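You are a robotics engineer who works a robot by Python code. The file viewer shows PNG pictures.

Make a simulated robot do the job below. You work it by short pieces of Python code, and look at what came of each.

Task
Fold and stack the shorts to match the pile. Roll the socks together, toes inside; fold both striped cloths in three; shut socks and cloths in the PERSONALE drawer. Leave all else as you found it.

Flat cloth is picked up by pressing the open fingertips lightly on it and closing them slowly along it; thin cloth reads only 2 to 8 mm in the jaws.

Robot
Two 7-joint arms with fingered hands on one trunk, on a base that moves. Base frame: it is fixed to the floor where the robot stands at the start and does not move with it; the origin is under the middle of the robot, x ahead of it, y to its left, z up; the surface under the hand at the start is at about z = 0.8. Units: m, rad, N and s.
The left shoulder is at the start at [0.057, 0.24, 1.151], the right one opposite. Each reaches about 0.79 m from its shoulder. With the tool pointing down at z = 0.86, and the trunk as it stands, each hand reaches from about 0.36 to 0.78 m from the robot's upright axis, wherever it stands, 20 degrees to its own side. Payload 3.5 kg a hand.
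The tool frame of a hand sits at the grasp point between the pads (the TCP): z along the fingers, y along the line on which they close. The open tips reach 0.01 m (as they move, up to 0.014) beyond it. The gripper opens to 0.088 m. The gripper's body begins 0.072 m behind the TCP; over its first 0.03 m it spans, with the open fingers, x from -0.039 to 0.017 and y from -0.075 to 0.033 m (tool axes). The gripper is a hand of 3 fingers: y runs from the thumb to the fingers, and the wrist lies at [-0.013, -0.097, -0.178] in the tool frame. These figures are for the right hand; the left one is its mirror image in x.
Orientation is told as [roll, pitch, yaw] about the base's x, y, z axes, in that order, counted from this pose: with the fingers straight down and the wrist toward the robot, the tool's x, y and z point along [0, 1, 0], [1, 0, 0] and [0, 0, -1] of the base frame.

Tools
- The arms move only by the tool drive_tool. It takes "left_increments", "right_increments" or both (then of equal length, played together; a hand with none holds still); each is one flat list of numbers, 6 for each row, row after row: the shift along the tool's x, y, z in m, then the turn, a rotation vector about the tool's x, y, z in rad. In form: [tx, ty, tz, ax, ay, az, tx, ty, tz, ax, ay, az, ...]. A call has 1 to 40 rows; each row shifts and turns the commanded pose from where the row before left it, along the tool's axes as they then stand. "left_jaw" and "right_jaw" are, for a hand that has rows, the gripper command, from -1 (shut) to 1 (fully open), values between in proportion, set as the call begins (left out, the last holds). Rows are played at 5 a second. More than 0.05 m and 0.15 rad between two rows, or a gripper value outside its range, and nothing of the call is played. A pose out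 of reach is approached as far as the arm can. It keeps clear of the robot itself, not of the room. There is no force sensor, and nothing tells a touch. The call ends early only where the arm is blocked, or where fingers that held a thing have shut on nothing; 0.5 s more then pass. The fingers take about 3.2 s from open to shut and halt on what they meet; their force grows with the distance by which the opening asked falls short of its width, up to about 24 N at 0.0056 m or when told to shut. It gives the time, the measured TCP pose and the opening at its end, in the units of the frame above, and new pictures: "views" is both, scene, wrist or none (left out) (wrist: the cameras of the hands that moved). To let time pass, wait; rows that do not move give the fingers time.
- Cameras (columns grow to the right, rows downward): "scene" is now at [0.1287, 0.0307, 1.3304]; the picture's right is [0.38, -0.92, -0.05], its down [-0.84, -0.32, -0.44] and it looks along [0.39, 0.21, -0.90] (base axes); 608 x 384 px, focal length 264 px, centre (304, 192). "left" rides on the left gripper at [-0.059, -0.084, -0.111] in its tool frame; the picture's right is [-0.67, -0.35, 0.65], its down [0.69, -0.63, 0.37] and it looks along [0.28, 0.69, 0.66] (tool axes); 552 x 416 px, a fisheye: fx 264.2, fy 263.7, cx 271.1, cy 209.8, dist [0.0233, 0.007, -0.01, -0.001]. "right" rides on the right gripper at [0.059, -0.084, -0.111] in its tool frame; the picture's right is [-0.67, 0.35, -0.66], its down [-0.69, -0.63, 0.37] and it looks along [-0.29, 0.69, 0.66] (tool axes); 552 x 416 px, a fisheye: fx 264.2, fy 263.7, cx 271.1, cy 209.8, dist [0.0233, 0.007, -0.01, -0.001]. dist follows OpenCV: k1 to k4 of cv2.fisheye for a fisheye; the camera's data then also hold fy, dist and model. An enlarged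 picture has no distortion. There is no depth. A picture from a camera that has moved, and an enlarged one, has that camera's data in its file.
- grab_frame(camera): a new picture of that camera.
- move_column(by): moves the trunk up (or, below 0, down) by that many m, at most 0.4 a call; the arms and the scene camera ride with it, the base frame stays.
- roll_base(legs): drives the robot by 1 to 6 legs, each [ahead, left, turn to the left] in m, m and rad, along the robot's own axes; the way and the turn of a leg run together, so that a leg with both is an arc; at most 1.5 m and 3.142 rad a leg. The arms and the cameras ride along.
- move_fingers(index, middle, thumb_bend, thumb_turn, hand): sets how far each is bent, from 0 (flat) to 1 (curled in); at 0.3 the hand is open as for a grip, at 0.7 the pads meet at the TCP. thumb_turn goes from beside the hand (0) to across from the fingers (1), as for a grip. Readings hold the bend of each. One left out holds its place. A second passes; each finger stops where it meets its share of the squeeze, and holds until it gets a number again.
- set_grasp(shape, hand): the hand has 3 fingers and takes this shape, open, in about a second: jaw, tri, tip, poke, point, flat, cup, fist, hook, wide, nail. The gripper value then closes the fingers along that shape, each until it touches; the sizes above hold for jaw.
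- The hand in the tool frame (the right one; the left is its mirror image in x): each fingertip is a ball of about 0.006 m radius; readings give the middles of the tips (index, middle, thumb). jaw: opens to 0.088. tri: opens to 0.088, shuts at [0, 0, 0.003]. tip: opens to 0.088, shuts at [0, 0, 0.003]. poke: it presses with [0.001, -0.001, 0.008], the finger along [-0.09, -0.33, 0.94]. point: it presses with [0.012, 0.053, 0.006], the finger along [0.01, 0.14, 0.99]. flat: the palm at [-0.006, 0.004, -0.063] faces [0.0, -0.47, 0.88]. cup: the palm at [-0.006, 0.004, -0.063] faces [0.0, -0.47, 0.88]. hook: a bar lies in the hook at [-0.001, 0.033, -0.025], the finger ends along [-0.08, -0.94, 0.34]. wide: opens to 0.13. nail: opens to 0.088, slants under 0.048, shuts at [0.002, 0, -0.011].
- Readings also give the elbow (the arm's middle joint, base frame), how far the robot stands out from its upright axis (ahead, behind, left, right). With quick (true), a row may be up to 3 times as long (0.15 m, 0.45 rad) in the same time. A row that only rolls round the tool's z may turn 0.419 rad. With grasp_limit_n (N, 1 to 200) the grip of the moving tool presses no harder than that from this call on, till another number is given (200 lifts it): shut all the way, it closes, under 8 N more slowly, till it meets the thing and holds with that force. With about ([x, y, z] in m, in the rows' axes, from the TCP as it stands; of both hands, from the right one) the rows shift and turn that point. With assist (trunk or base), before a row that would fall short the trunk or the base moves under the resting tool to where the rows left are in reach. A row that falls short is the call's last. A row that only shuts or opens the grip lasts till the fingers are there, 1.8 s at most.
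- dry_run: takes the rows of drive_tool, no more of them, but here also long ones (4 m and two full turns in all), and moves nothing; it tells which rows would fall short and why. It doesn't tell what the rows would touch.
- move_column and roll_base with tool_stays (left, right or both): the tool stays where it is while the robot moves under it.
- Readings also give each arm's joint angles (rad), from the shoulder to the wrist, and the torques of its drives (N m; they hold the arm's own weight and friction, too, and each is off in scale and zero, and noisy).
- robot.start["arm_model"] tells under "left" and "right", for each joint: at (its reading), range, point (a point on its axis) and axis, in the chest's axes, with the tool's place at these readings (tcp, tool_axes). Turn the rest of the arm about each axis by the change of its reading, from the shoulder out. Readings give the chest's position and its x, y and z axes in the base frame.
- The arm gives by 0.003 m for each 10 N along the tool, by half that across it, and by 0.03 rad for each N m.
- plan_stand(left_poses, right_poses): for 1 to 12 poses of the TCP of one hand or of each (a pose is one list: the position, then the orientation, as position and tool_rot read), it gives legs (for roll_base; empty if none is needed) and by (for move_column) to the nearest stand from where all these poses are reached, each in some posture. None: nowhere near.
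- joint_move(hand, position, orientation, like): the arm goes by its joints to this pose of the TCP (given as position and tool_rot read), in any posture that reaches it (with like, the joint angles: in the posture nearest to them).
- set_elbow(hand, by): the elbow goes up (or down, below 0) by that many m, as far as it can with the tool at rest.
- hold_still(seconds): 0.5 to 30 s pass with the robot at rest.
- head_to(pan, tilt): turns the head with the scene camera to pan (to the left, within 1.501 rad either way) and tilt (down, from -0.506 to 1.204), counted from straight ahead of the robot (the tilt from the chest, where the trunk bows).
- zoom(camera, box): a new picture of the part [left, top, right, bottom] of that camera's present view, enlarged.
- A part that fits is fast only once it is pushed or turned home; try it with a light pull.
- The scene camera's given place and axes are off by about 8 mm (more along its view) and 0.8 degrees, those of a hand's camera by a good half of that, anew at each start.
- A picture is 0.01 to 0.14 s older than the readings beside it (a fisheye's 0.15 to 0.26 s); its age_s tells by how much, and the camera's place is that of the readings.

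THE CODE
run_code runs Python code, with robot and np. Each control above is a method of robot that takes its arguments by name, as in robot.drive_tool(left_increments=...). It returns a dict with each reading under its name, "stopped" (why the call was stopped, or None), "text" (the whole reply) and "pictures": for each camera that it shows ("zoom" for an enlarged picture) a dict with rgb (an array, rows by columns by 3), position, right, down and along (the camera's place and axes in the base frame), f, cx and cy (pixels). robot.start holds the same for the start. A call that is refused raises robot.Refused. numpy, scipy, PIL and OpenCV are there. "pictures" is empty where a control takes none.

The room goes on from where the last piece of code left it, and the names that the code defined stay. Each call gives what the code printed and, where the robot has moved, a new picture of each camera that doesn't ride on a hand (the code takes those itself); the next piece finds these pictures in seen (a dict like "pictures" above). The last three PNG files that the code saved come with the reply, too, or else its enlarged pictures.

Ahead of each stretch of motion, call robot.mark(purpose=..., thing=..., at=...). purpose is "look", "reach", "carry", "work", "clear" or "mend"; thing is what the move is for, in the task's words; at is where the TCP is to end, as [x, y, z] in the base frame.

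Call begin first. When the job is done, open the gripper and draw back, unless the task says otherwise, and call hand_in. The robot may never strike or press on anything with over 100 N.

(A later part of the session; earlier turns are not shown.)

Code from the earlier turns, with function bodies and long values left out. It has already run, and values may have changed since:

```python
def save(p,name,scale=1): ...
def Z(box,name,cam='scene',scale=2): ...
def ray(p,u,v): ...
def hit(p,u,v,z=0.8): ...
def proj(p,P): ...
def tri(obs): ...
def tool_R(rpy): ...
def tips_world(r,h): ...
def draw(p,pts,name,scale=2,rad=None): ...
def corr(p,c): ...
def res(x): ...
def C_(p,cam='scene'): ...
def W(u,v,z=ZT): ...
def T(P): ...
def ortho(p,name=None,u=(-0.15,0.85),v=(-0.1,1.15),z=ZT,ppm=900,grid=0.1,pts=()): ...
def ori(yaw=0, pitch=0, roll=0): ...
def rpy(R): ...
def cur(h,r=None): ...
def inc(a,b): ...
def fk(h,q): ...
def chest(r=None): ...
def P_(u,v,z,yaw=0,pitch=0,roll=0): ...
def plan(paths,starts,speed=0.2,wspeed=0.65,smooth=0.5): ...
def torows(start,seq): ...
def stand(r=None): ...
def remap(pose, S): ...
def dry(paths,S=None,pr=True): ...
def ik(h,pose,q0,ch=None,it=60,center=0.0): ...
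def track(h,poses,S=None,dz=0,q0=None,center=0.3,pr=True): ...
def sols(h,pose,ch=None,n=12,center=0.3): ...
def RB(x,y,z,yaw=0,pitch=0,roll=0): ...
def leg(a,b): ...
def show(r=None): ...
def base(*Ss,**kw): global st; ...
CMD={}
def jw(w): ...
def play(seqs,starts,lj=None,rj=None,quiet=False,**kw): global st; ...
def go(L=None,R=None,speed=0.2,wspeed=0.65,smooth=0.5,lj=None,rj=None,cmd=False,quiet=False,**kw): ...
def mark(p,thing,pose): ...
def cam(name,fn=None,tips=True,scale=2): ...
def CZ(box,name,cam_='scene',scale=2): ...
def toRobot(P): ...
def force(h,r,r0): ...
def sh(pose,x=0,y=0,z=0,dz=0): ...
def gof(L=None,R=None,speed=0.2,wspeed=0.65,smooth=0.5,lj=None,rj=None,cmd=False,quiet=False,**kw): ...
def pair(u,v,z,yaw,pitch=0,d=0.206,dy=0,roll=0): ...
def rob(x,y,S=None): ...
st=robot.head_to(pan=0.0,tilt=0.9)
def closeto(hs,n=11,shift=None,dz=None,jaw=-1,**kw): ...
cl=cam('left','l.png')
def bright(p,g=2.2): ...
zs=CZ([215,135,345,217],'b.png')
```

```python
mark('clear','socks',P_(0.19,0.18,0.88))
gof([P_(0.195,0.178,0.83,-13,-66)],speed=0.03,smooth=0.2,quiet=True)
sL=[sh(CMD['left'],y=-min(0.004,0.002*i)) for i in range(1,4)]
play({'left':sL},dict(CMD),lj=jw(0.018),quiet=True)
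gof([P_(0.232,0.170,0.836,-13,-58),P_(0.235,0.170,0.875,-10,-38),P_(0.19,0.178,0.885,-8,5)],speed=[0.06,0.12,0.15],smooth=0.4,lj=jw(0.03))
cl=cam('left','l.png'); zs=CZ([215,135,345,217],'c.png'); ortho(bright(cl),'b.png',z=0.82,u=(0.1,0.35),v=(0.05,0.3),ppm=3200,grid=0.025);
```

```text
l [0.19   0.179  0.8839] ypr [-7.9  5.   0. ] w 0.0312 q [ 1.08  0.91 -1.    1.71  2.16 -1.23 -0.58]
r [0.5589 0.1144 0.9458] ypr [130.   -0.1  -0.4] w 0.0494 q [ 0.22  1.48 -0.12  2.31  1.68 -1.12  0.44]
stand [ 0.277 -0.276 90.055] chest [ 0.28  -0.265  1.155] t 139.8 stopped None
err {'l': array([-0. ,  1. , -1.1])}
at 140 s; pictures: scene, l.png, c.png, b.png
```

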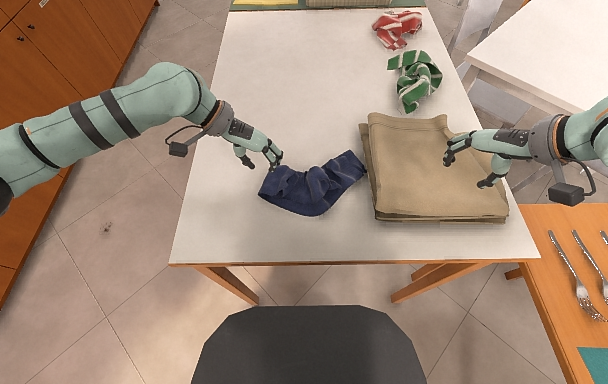

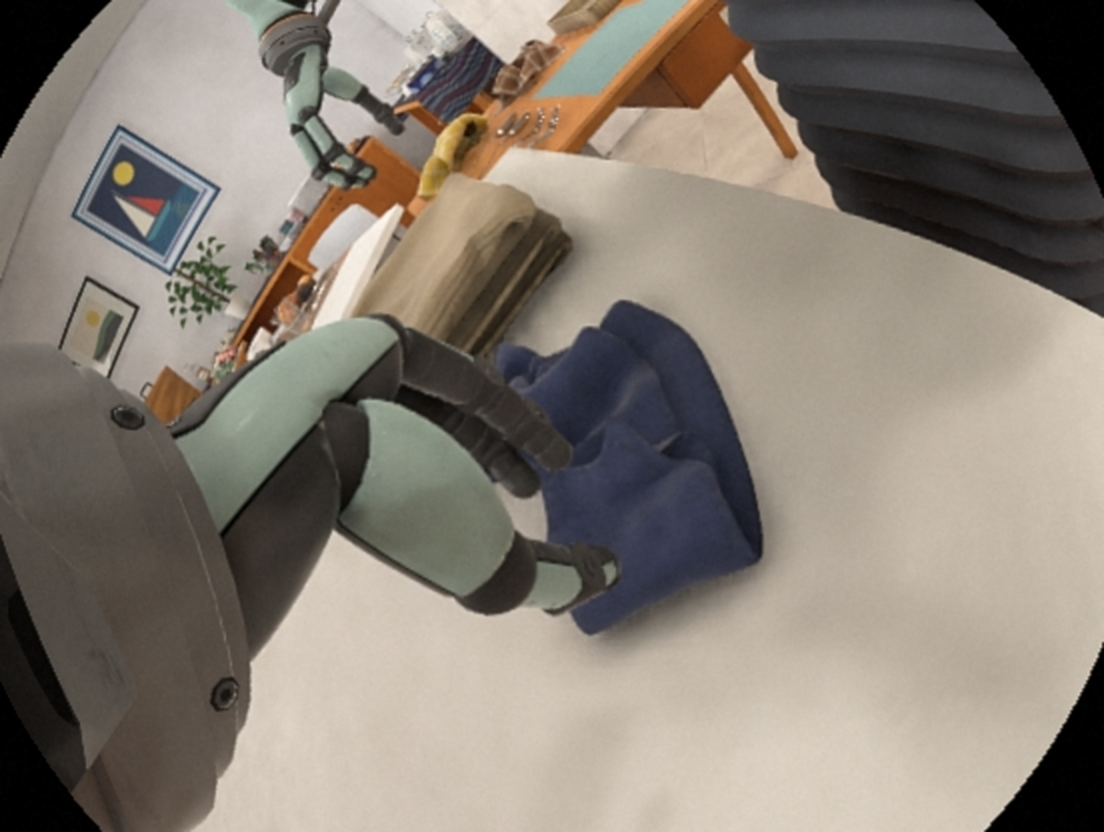

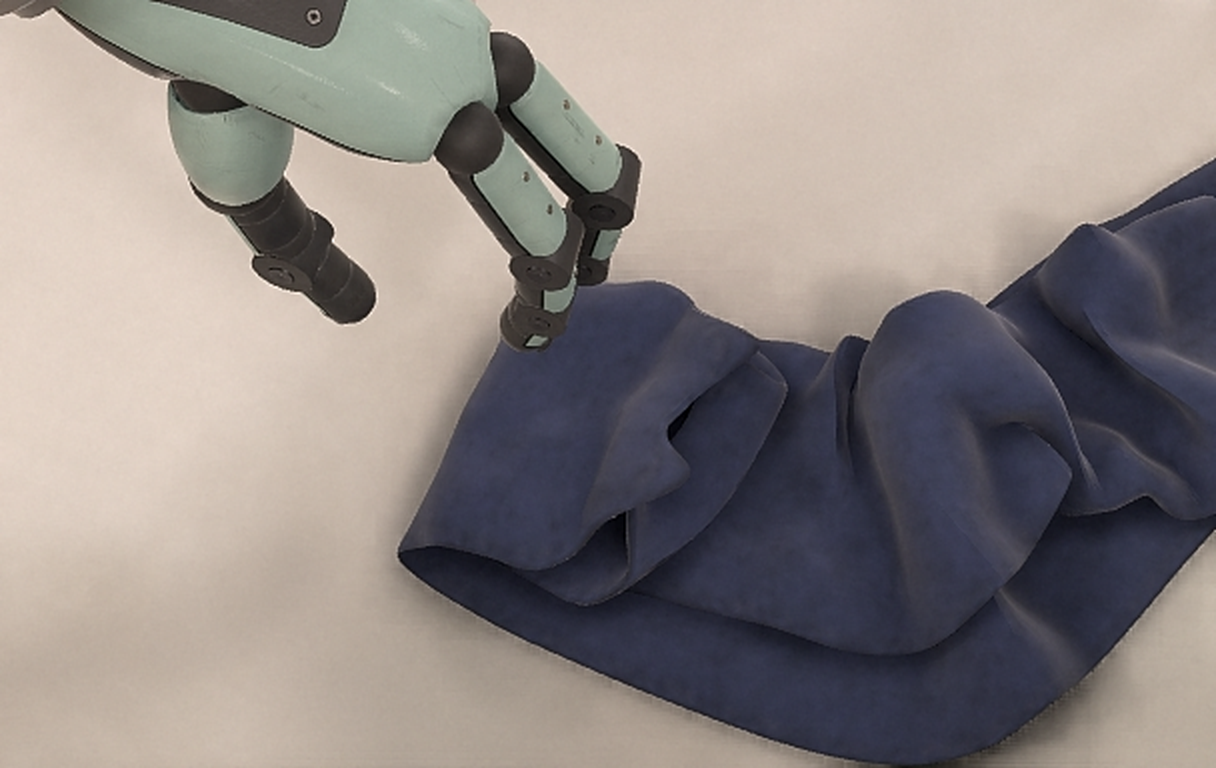

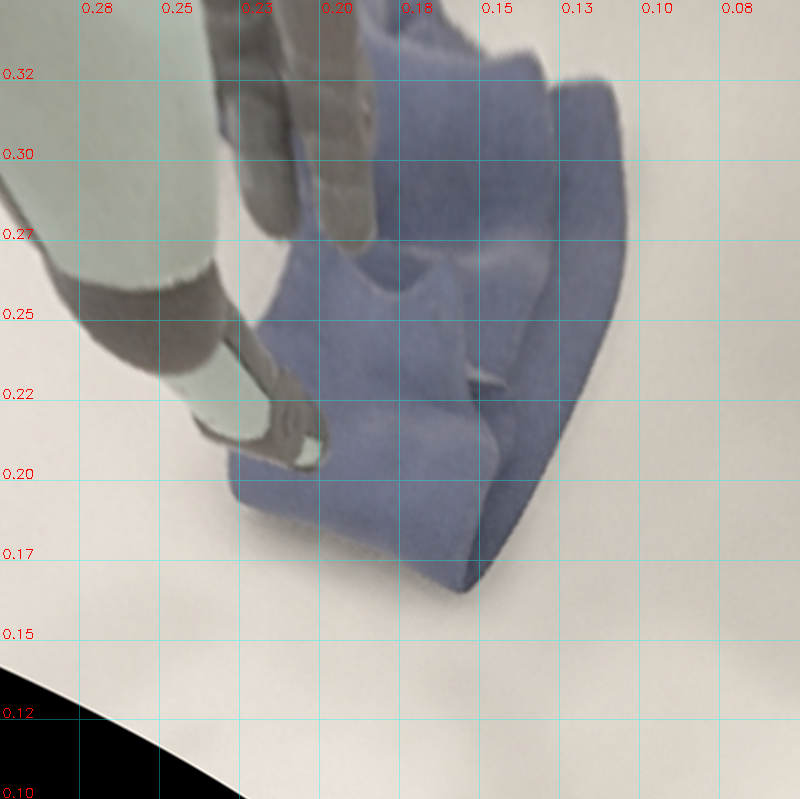

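```python
def scoop(u,v,yaw,gap=0.044,pitch=12,wend=0.0,above=None,zt=0.8):
    # (u,v): middle of the roll's rear edge; the thumb lands 1.2 cm behind it
    a=np.radians(yaw); d=np.array([np.cos(a),np.sin(a)]); p=np.radians(pitch)
    h0=(gap+0.012)/2; c=np.array([u,v])+d*(-0.012+h0*np.cos(p)); z0=zt+0.0062+0.003+h0*np.sin(p)
    pre=[] if above is None else above
    mark('reach','socks',P_(*c,z0))
    gof(pre+[P_(*c,z0+0.04,yaw,pitch),P_(*c,z0+0.012,yaw,pitch),P_(*c,z0,yaw,pitch)],lj=jw(gap),speed=[0.12]*len(pre)+[0.06,0.07,0.04],smooth=0.3,quiet=True)
    h1=(wend+0.012)/2; c1=c+d*(h0-h1-0.002); z1=zt+0.0062+0.003+h1*np.sin(p)+0.002
    mark('work','socks',P_(*c1,z1))
    play(plan({'left':[P_(*c1,z1,yaw,pitch)]},{'left':CMD['left']},speed=0.0135,smooth=0.2),dict(CMD),lj=jw(wend))
scoop(0.178,0.19,-22,gap=0.044,wend=0.0)
zs=CZ([235,140,345,210],'b.png'); CZ([180,150,420,390],'c.png','left'); print(st['left_fingertips'])
```

```text
l [0.2112 0.1766 0.8157] ypr [-22.   12.1  -0.2] w 0.0 q [ 0.99  0.7  -0.98  1.4   2.34 -1.41 -0.97]
r [0.5593 0.1141 0.9457] ypr [130.   -0.1  -0.4] w 0.0494 q [ 0.22  1.48 -0.13  2.31  1.68 -1.12  0.44]
stand [ 0.277 -0.276 90.055] chest [ 0.281 -0.266  1.155] t 143.9 stopped None
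err {'l': array([ 0.4, -0.2,  3.3])}
[[-0.007, 0.0017, 0.0027], [0.0099, 0.0035, 0.0039], [0.0001, -0.0124, 0.0032]]
at 144 s; pictures: scene, b.png, c.png
```

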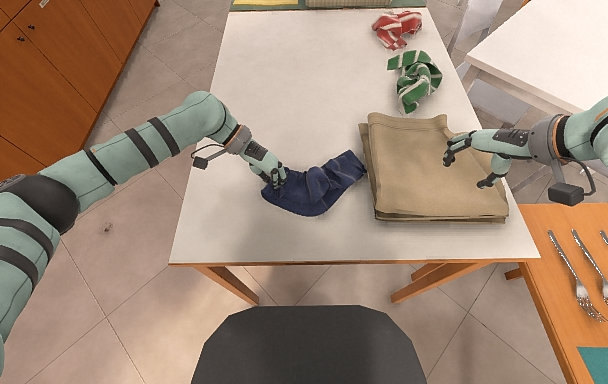

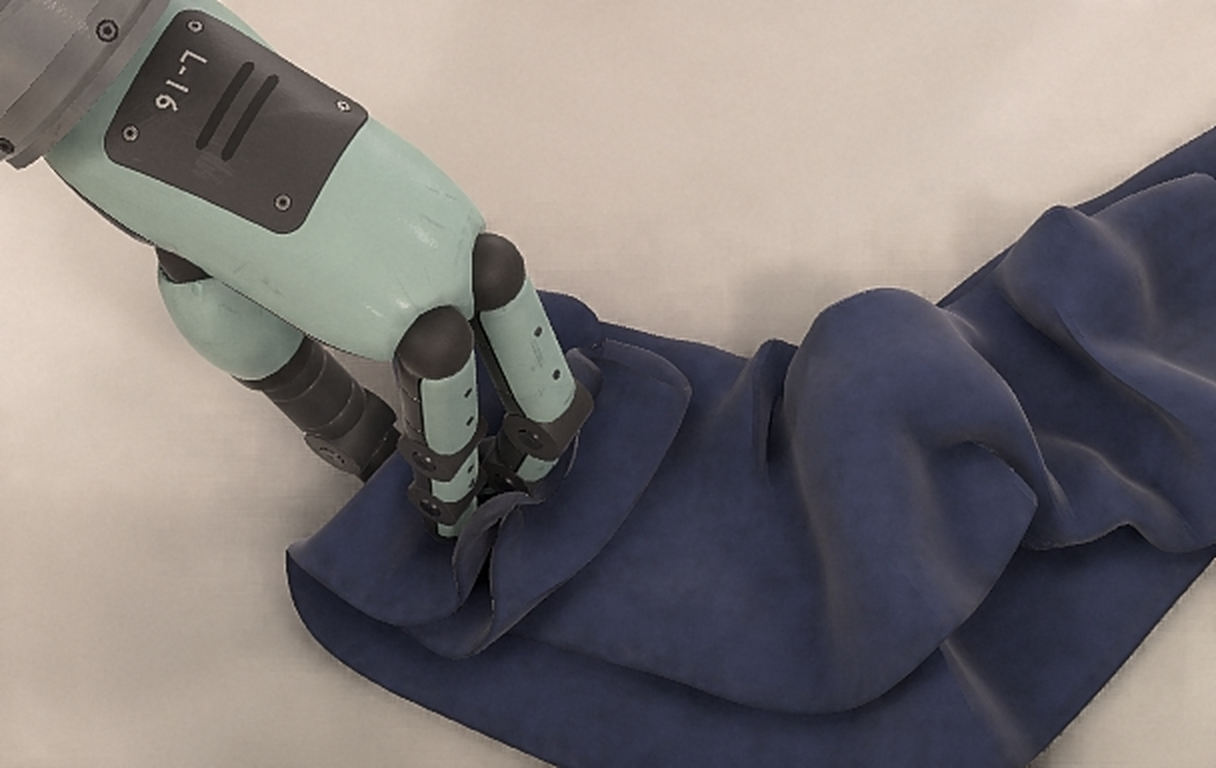

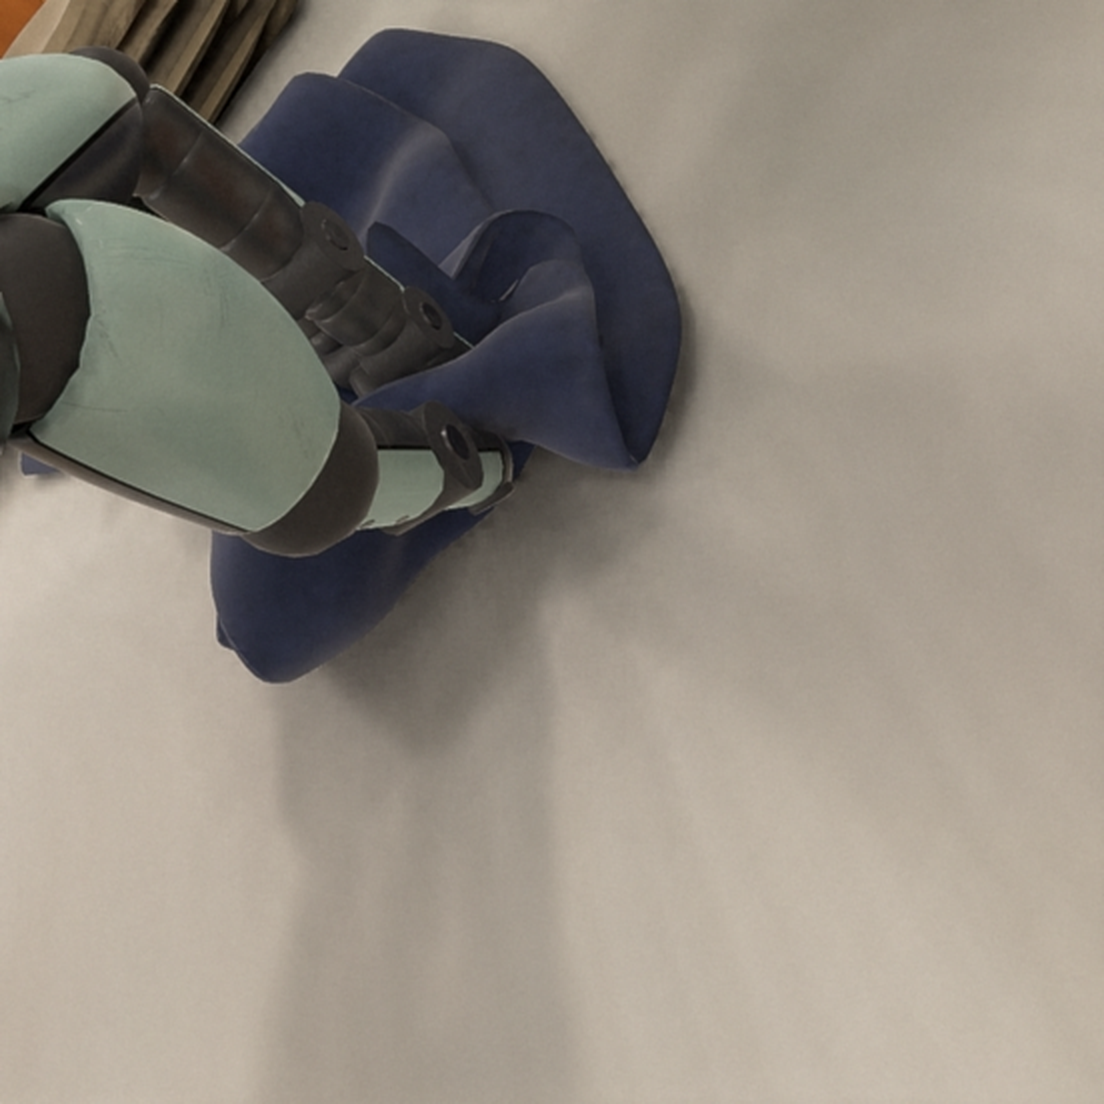

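```python
mark('mend','socks',P_(0.11,0.165,0.84))
gof([P_(0.22,0.178,0.87,-20,5),P_(0.25,0.19,1.0,-15,0),P_(0.17,0.175,0.90,-15,0),P_(0.105,0.165,0.835,-15,0)],speed=[0.12,0.15,0.13,0.1],smooth=0.5)
zs=CZ([200,120,390,240],'b.png'); cl=cam('left','l.png'); ortho(bright(zs),'a.png',z=0.81,u=(0.0,0.45),v=(0.03,0.33),ppm=2200,grid=0.05);
```

```text
l [0.1046 0.1647 0.8322] ypr [-15.1  -0.2  -0.1] w 0.0 q [ 0.96  1.02 -1.01  1.67  2.23 -1.34 -0.84]
r [0.5587 0.1143 0.9459] ypr [130.   -0.1  -0.4] w 0.0494 q [ 0.22  1.48 -0.12  2.31  1.68 -1.12  0.44]
stand [ 0.277 -0.276 90.055] chest [ 0.28  -0.265  1.155] t 148.7 stopped None
err {'l': array([-0.4, -0.3, -2.8])}
at 149 s; pictures: scene, b.png, l.png, a.png
```

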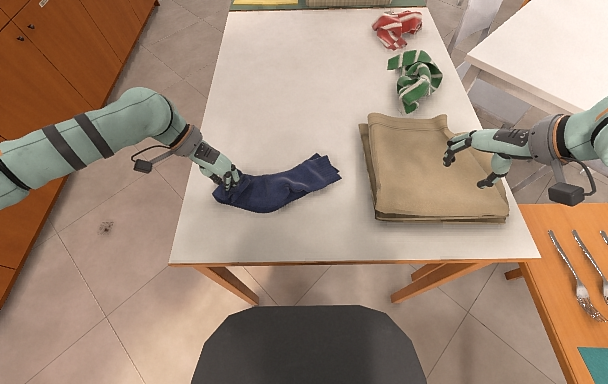

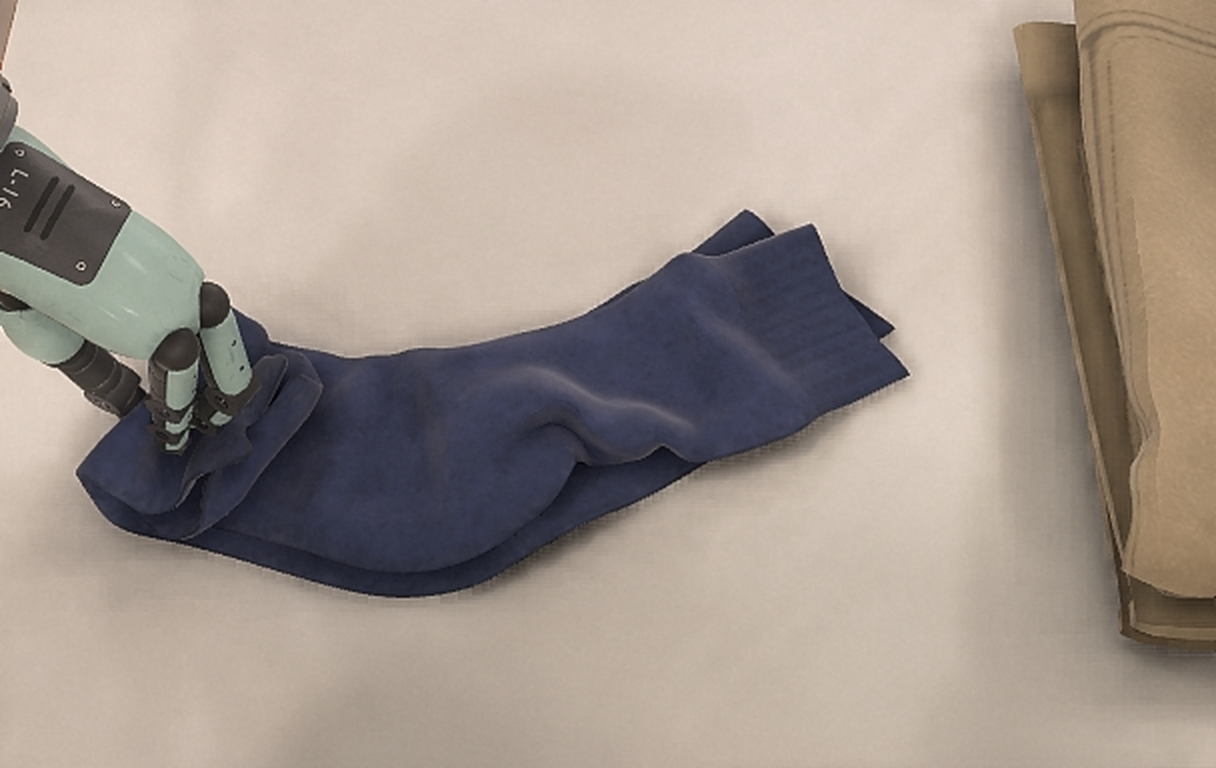

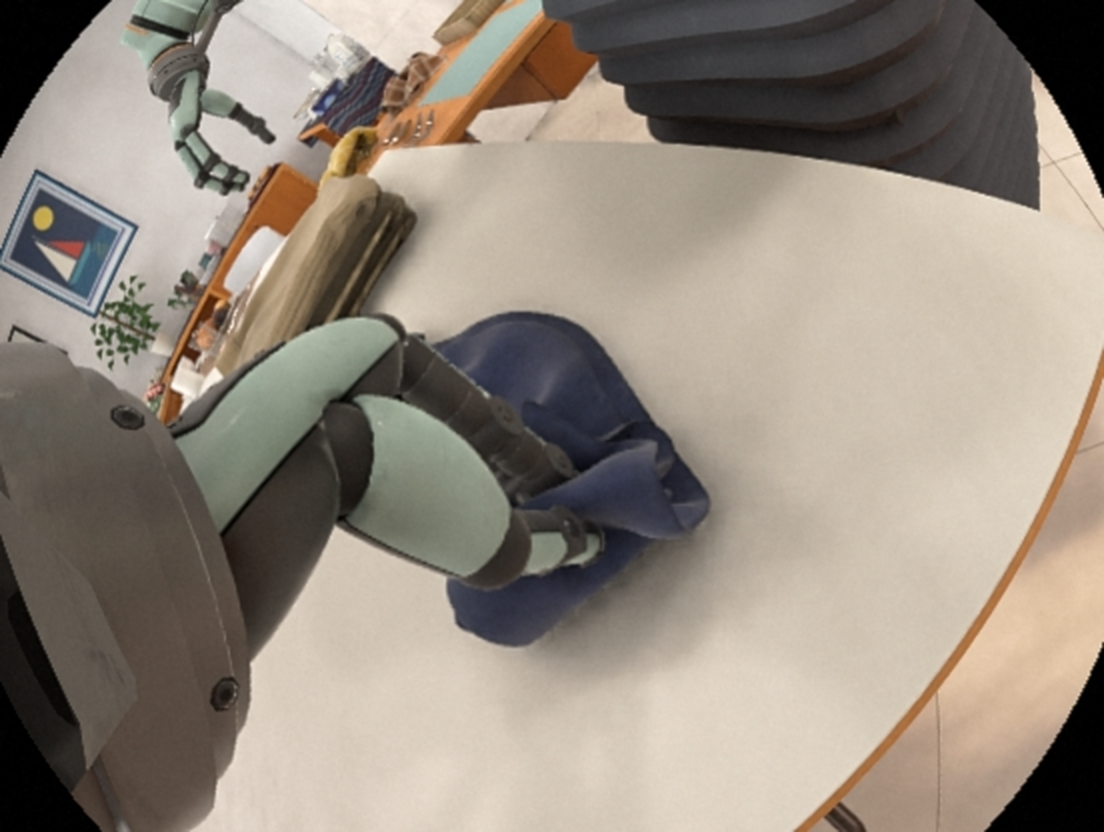

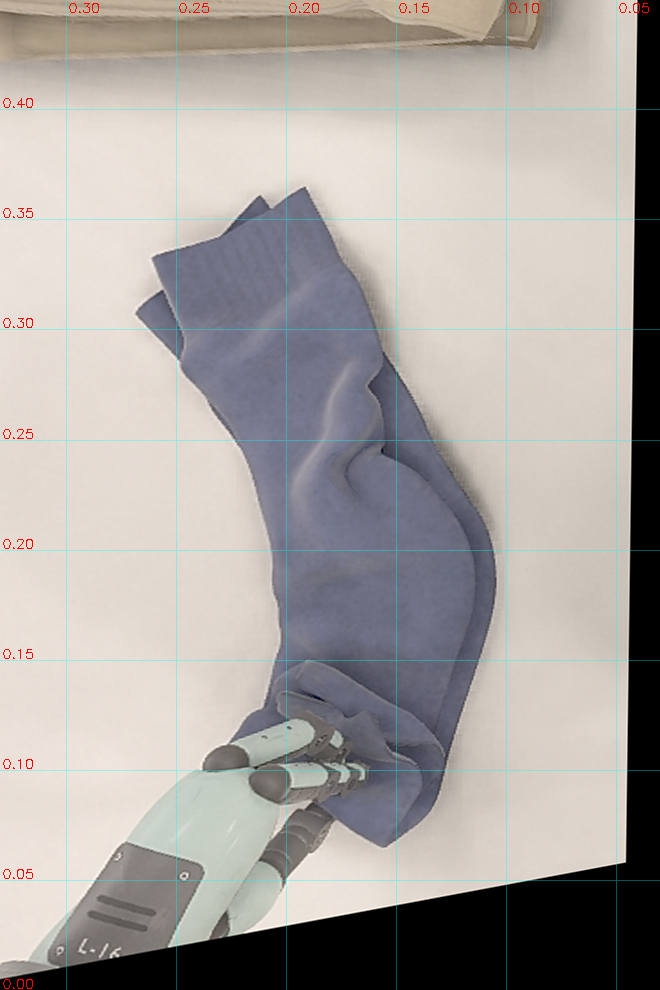

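```python
mark('work','socks',P_(0.172,0.16,0.836))
gof([P_(0.116,0.164,0.85,-15,-40),P_(0.135,0.162,0.849,-12,-66),P_(0.17,0.16,0.837,-5,-54)],speed=0.06,smooth=0.3)
zs=CZ([215,140,335,216],'b.png'); CZ([180,150,420,390],'c.png','left'); CZ([130,0,260,110],'a.png','right');
```

```text
l [0.1699 0.1599 0.8371] ypr [ -5.1 -53.6  -0.1] w 0.0 q [ 1.51  0.55 -1.57  1.61  1.94 -1.83  0.33]
r [0.5593 0.1143 0.9457] ypr [130.   -0.1  -0.4] w 0.0494 q [ 0.22  1.48 -0.12  2.31  1.68 -1.12  0.44]
stand [ 0.277 -0.276 90.055] chest [ 0.281 -0.265  1.155] t 152.6 stopped None
err {'l': array([-0.1, -0.1,  0.1])}
at 154 s; pictures: scene, b.png, c.png, a.png
```

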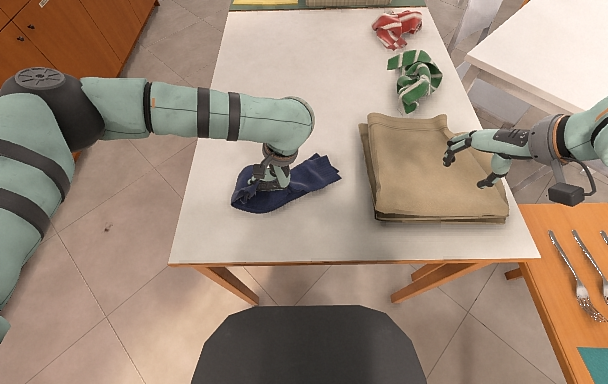

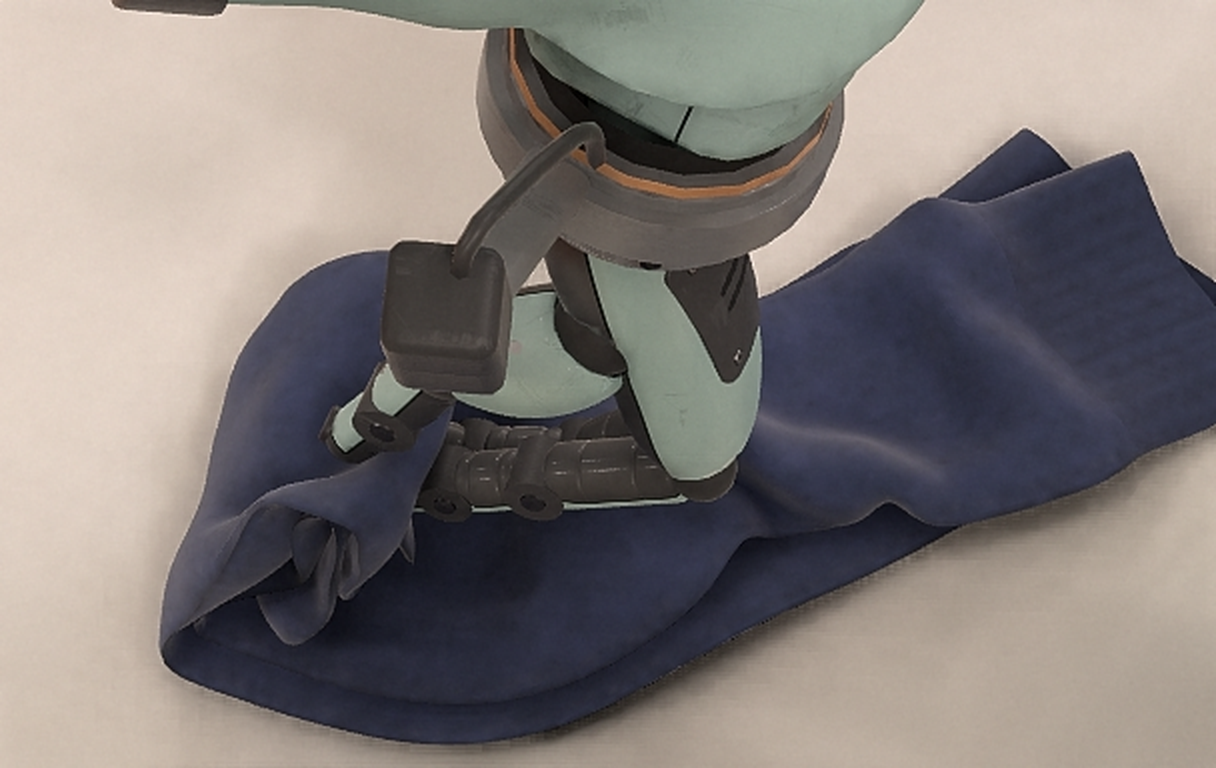

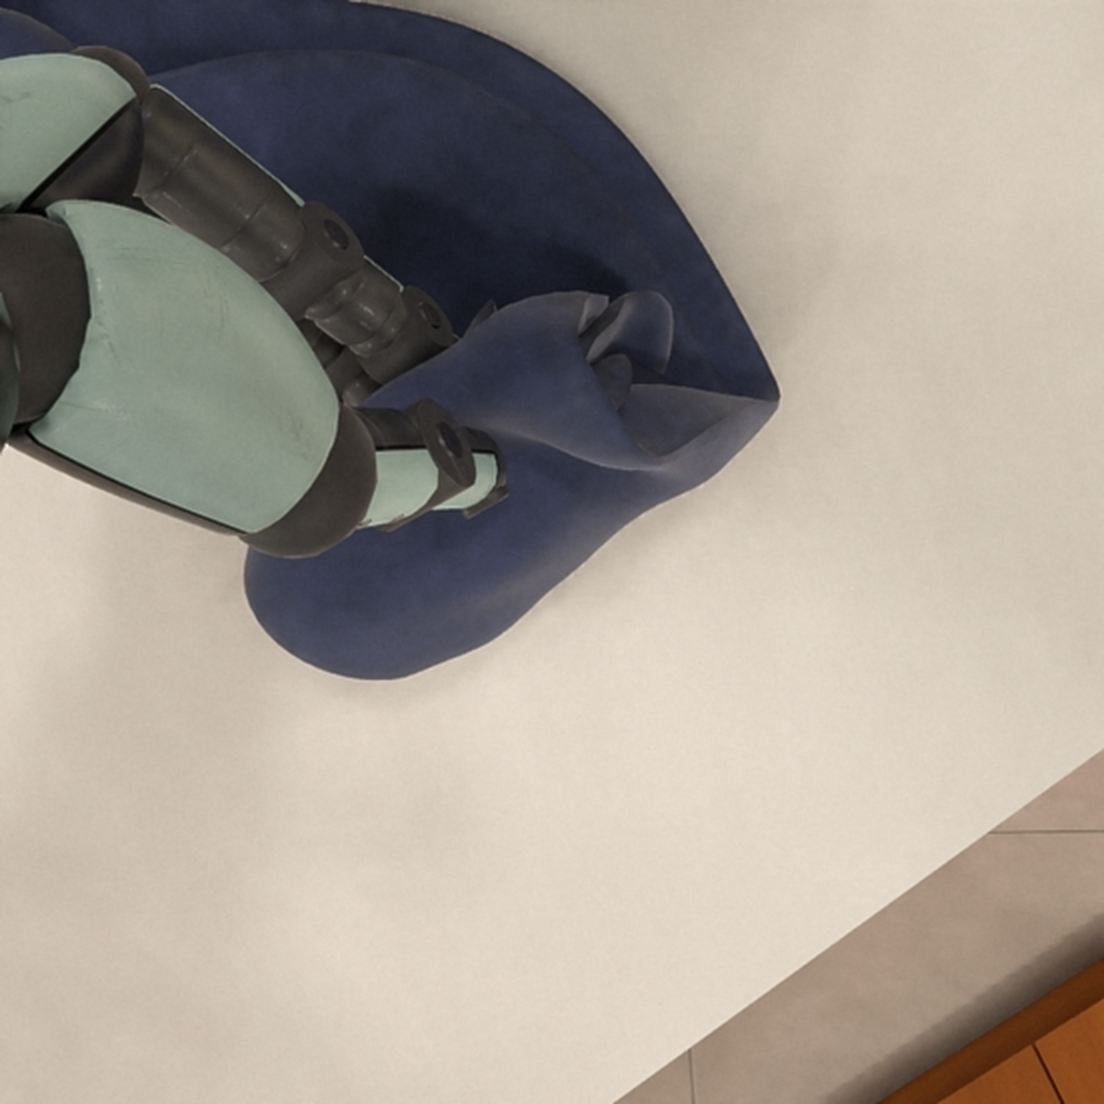

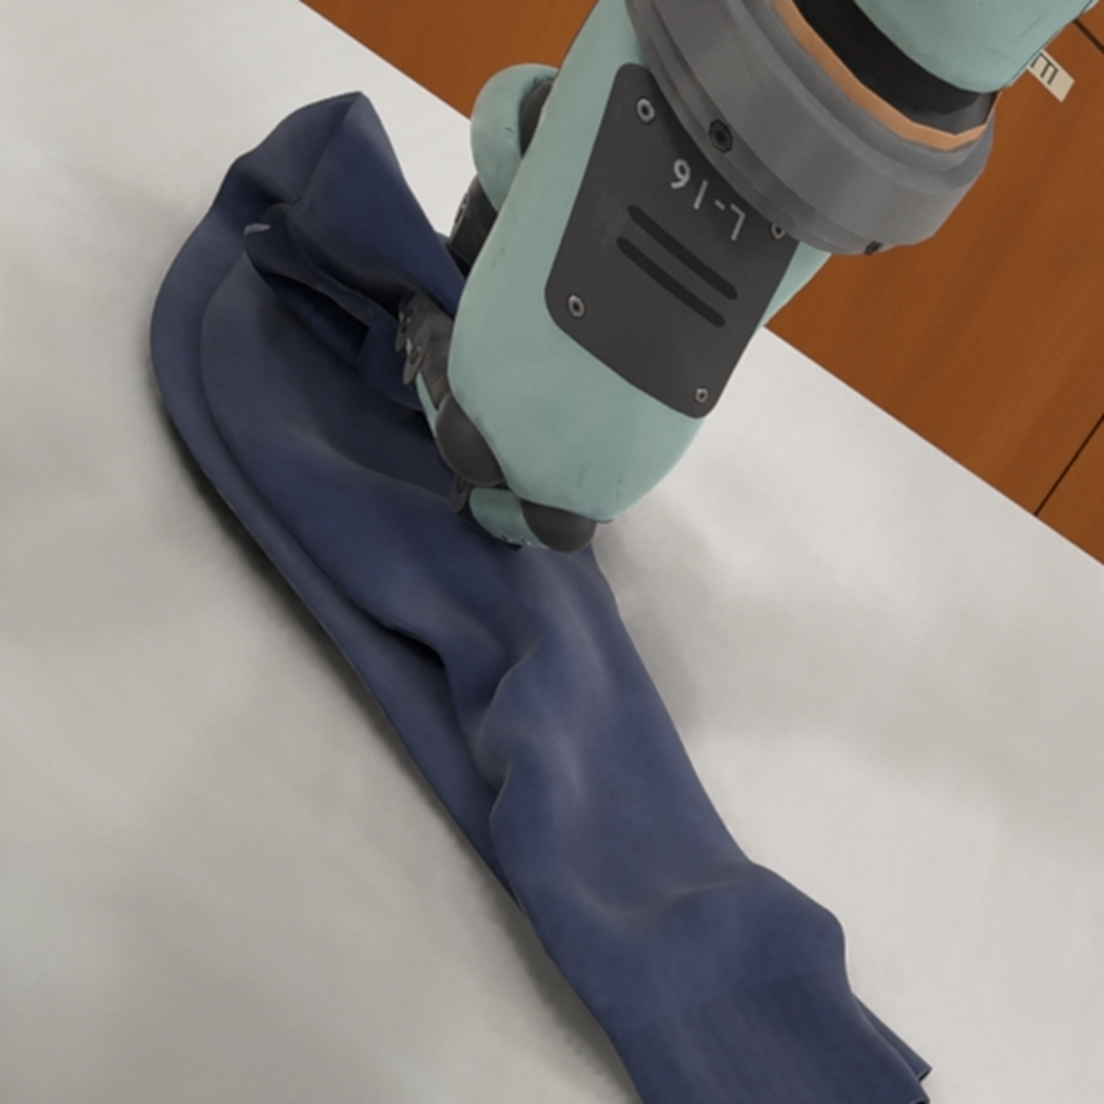

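```python
def TF(u,v,yaw,Ts,Tz,gap,pitch):
    # pose from the thumb tip's middle: Ts along the roll direction from (u,v), height Tz
    a=np.radians(yaw); R=ori(yaw,pitch); th=W(u+Ts*np.cos(a),v+Ts*np.sin(a),Tz)
    return (th-R@np.array([0,-(gap+0.012)/2,0.003]),R)
def release(u,v,yaw,Tz,p0,w0=0.0,w1=0.04,fwd=0.01,dTz=-0.004,p1=-4):
    n=int(np.ceil((w1-w0)/0.0055))+1; seq=[]
    for i in range(1,n+1):
        g=min(w1,w0+0.0055*i); p=min(p1,p0+8.3*i) if p0+8.3*i<-20 else min(p1,p0+8.3*i-0.35*(p0+8.3*i+20))
        seq.append(TF(u,v,yaw,fwd*i/n,Tz+dTz*i/n,g,p))
    return play({'left':seq},{'left':cur('left')},lj=jw(w1))
gof([P_(0.186,0.16,0.829,0,-48)],speed=0.04,smooth=0.2)
tt=T(tips_world(st,'left')); print(tt)
mark('clear','socks',P_(0.21,0.16,0.83))
release(tt[2,0],tt[2,1],0,tt[2,2],-48)
zs=CZ([215,140,335,216],'b.png'); CZ([180,150,420,390],'c.png','left'); CZ([130,0,260,110],'a.png','right');
```

```text
l [0.186  0.1606 0.8288] ypr [ -0.1 -48.2  -0.2] w 0.0 q [ 1.47  0.54 -1.53  1.58  1.91 -1.76  0.34]
r [0.5593 0.1143 0.9457] ypr [130.   -0.1  -0.4] w 0.0494 q [ 0.22  1.48 -0.12  2.31  1.68 -1.12  0.44]
stand [ 0.277 -0.276 90.055] chest [ 0.281 -0.265  1.155] t 158.6 stopped None
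err {'l': array([ 0. ,  0.6, -0.2])}
[[0.1837 0.1555 0.826 ]
 [0.1864 0.1684 0.8246]
 [0.1762 0.1614 0.8352]]
l [0.2123 0.1611 0.8327] ypr [ 0.  -3.9  0.1] w 0.0406 q [ 1.07  0.83 -1.11  1.78  1.79 -1.16 -0.23]
r [0.559  0.1143 0.9458] ypr [130.   -0.1  -0.4] w 0.0494 q [ 0.22  1.48 -0.12  2.31  1.68 -1.12  0.44]
stand [ 0.277 -0.276 90.055] chest [ 0.28  -0.265  1.155] t 160.9 stopped None
err {'l': array([-0.1, -0.2,  0.3])}
at 161 s; pictures: scene, b.png, c.png, a.png
```

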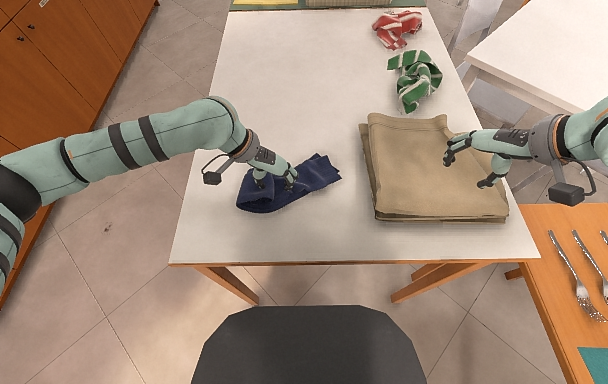

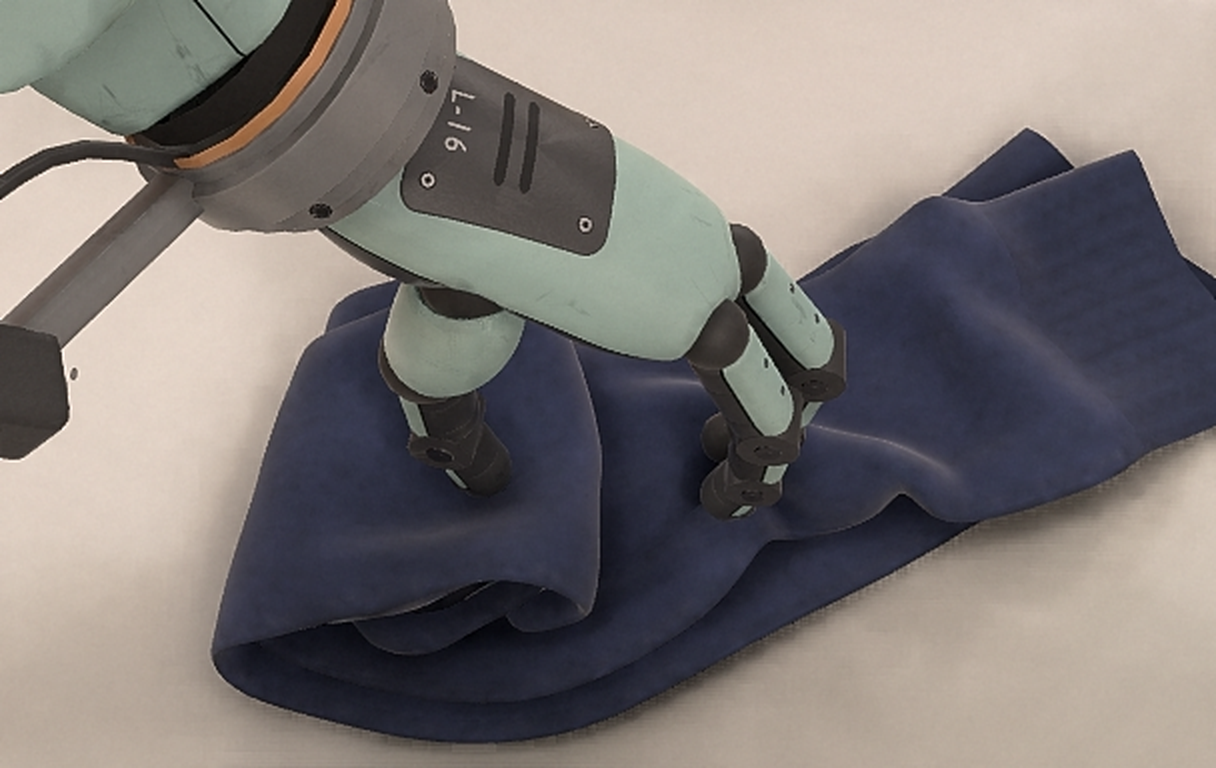

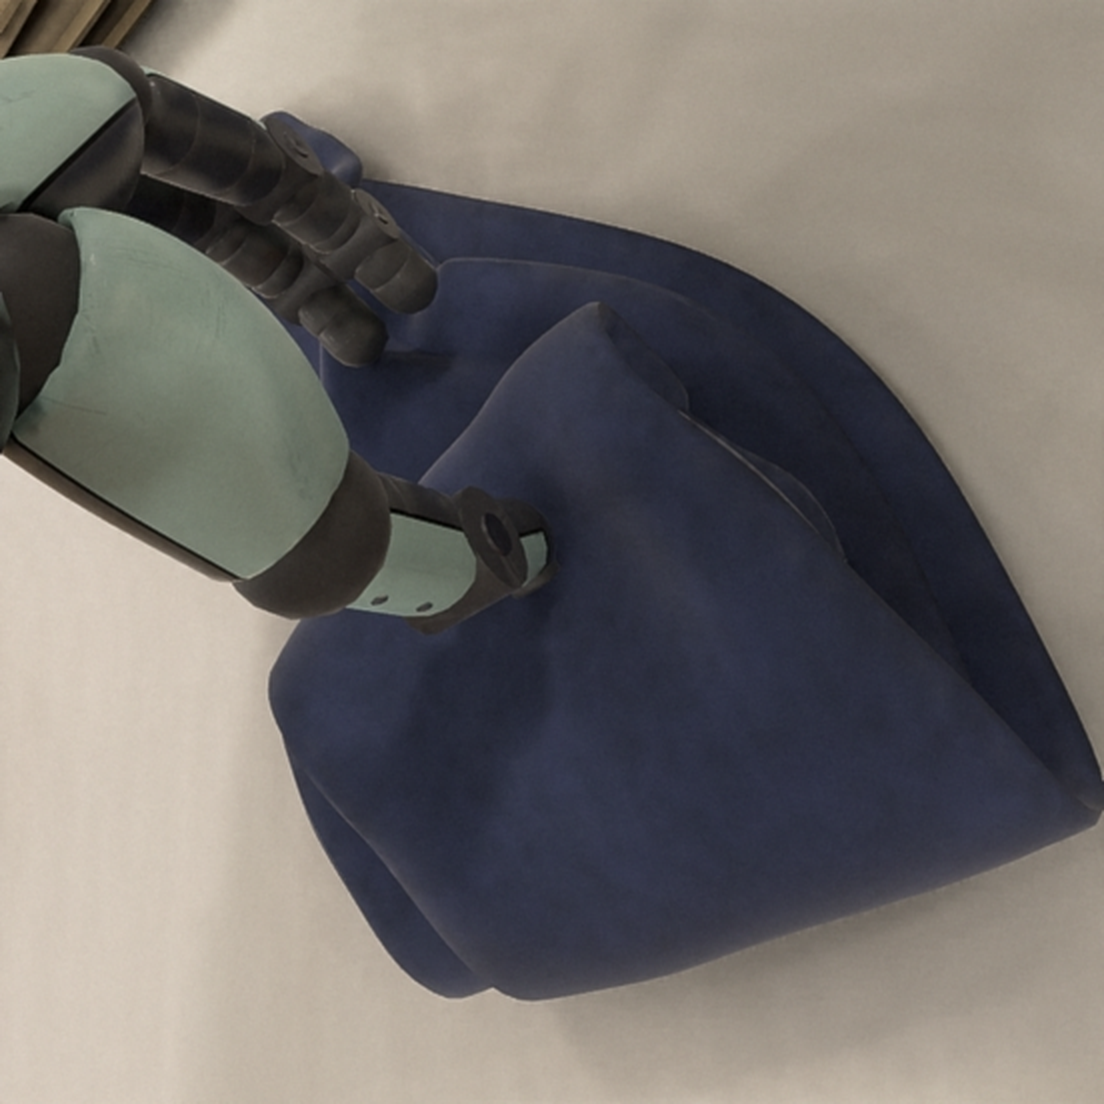

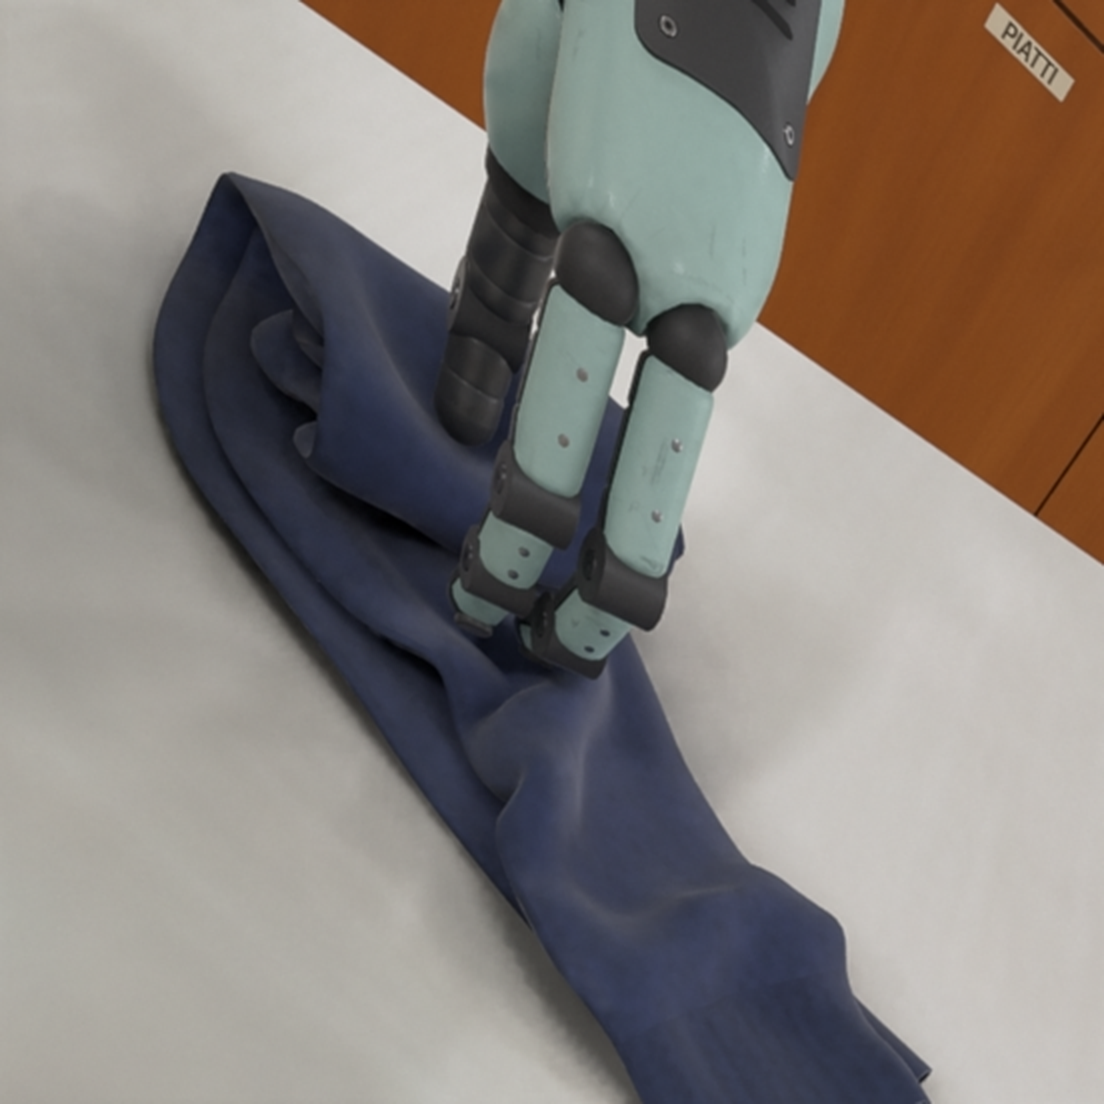

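```python
mark('work','socks',P_(0.19,0.165,0.823))
gof([P_(0.208,0.163,0.846,0,0),P_(0.189,0.165,0.843,0,2),P_(0.188,0.165,0.8225,0,3)],lj=jw(0.046),speed=0.06,smooth=0.2,quiet=True)
closeto(['left'],n=7,jaw=jw(0.008),quiet=True)
zs=CZ([215,140,335,216],'a.png')
gof([P_(0.178,0.166,0.836,3,-22),P_(0.166,0.166,0.84,6,-62)],speed=0.06,smooth=0.3)
zs=CZ([215,140,335,216],'b.png'); CZ([130,0,260,110],'c.png','right');
```

```text
l [0.1664 0.1665 0.8389] ypr [  5.7 -62.    0. ] w 0.0038 q [ 1.57  0.44 -1.66  1.42  2.09 -1.93  0.48]
r [0.5596 0.1144 0.9457] ypr [130.   -0.1  -0.4] w 0.0494 q [ 0.22  1.48 -0.12  2.31  1.68 -1.12  0.44]
stand [ 0.277 -0.276 90.055] chest [ 0.281 -0.265  1.155] t 167.7 stopped None
err {'l': array([ 0.4,  0.5, -1.1])}
at 168 s; pictures: scene, a.png, b.png, c.png
```

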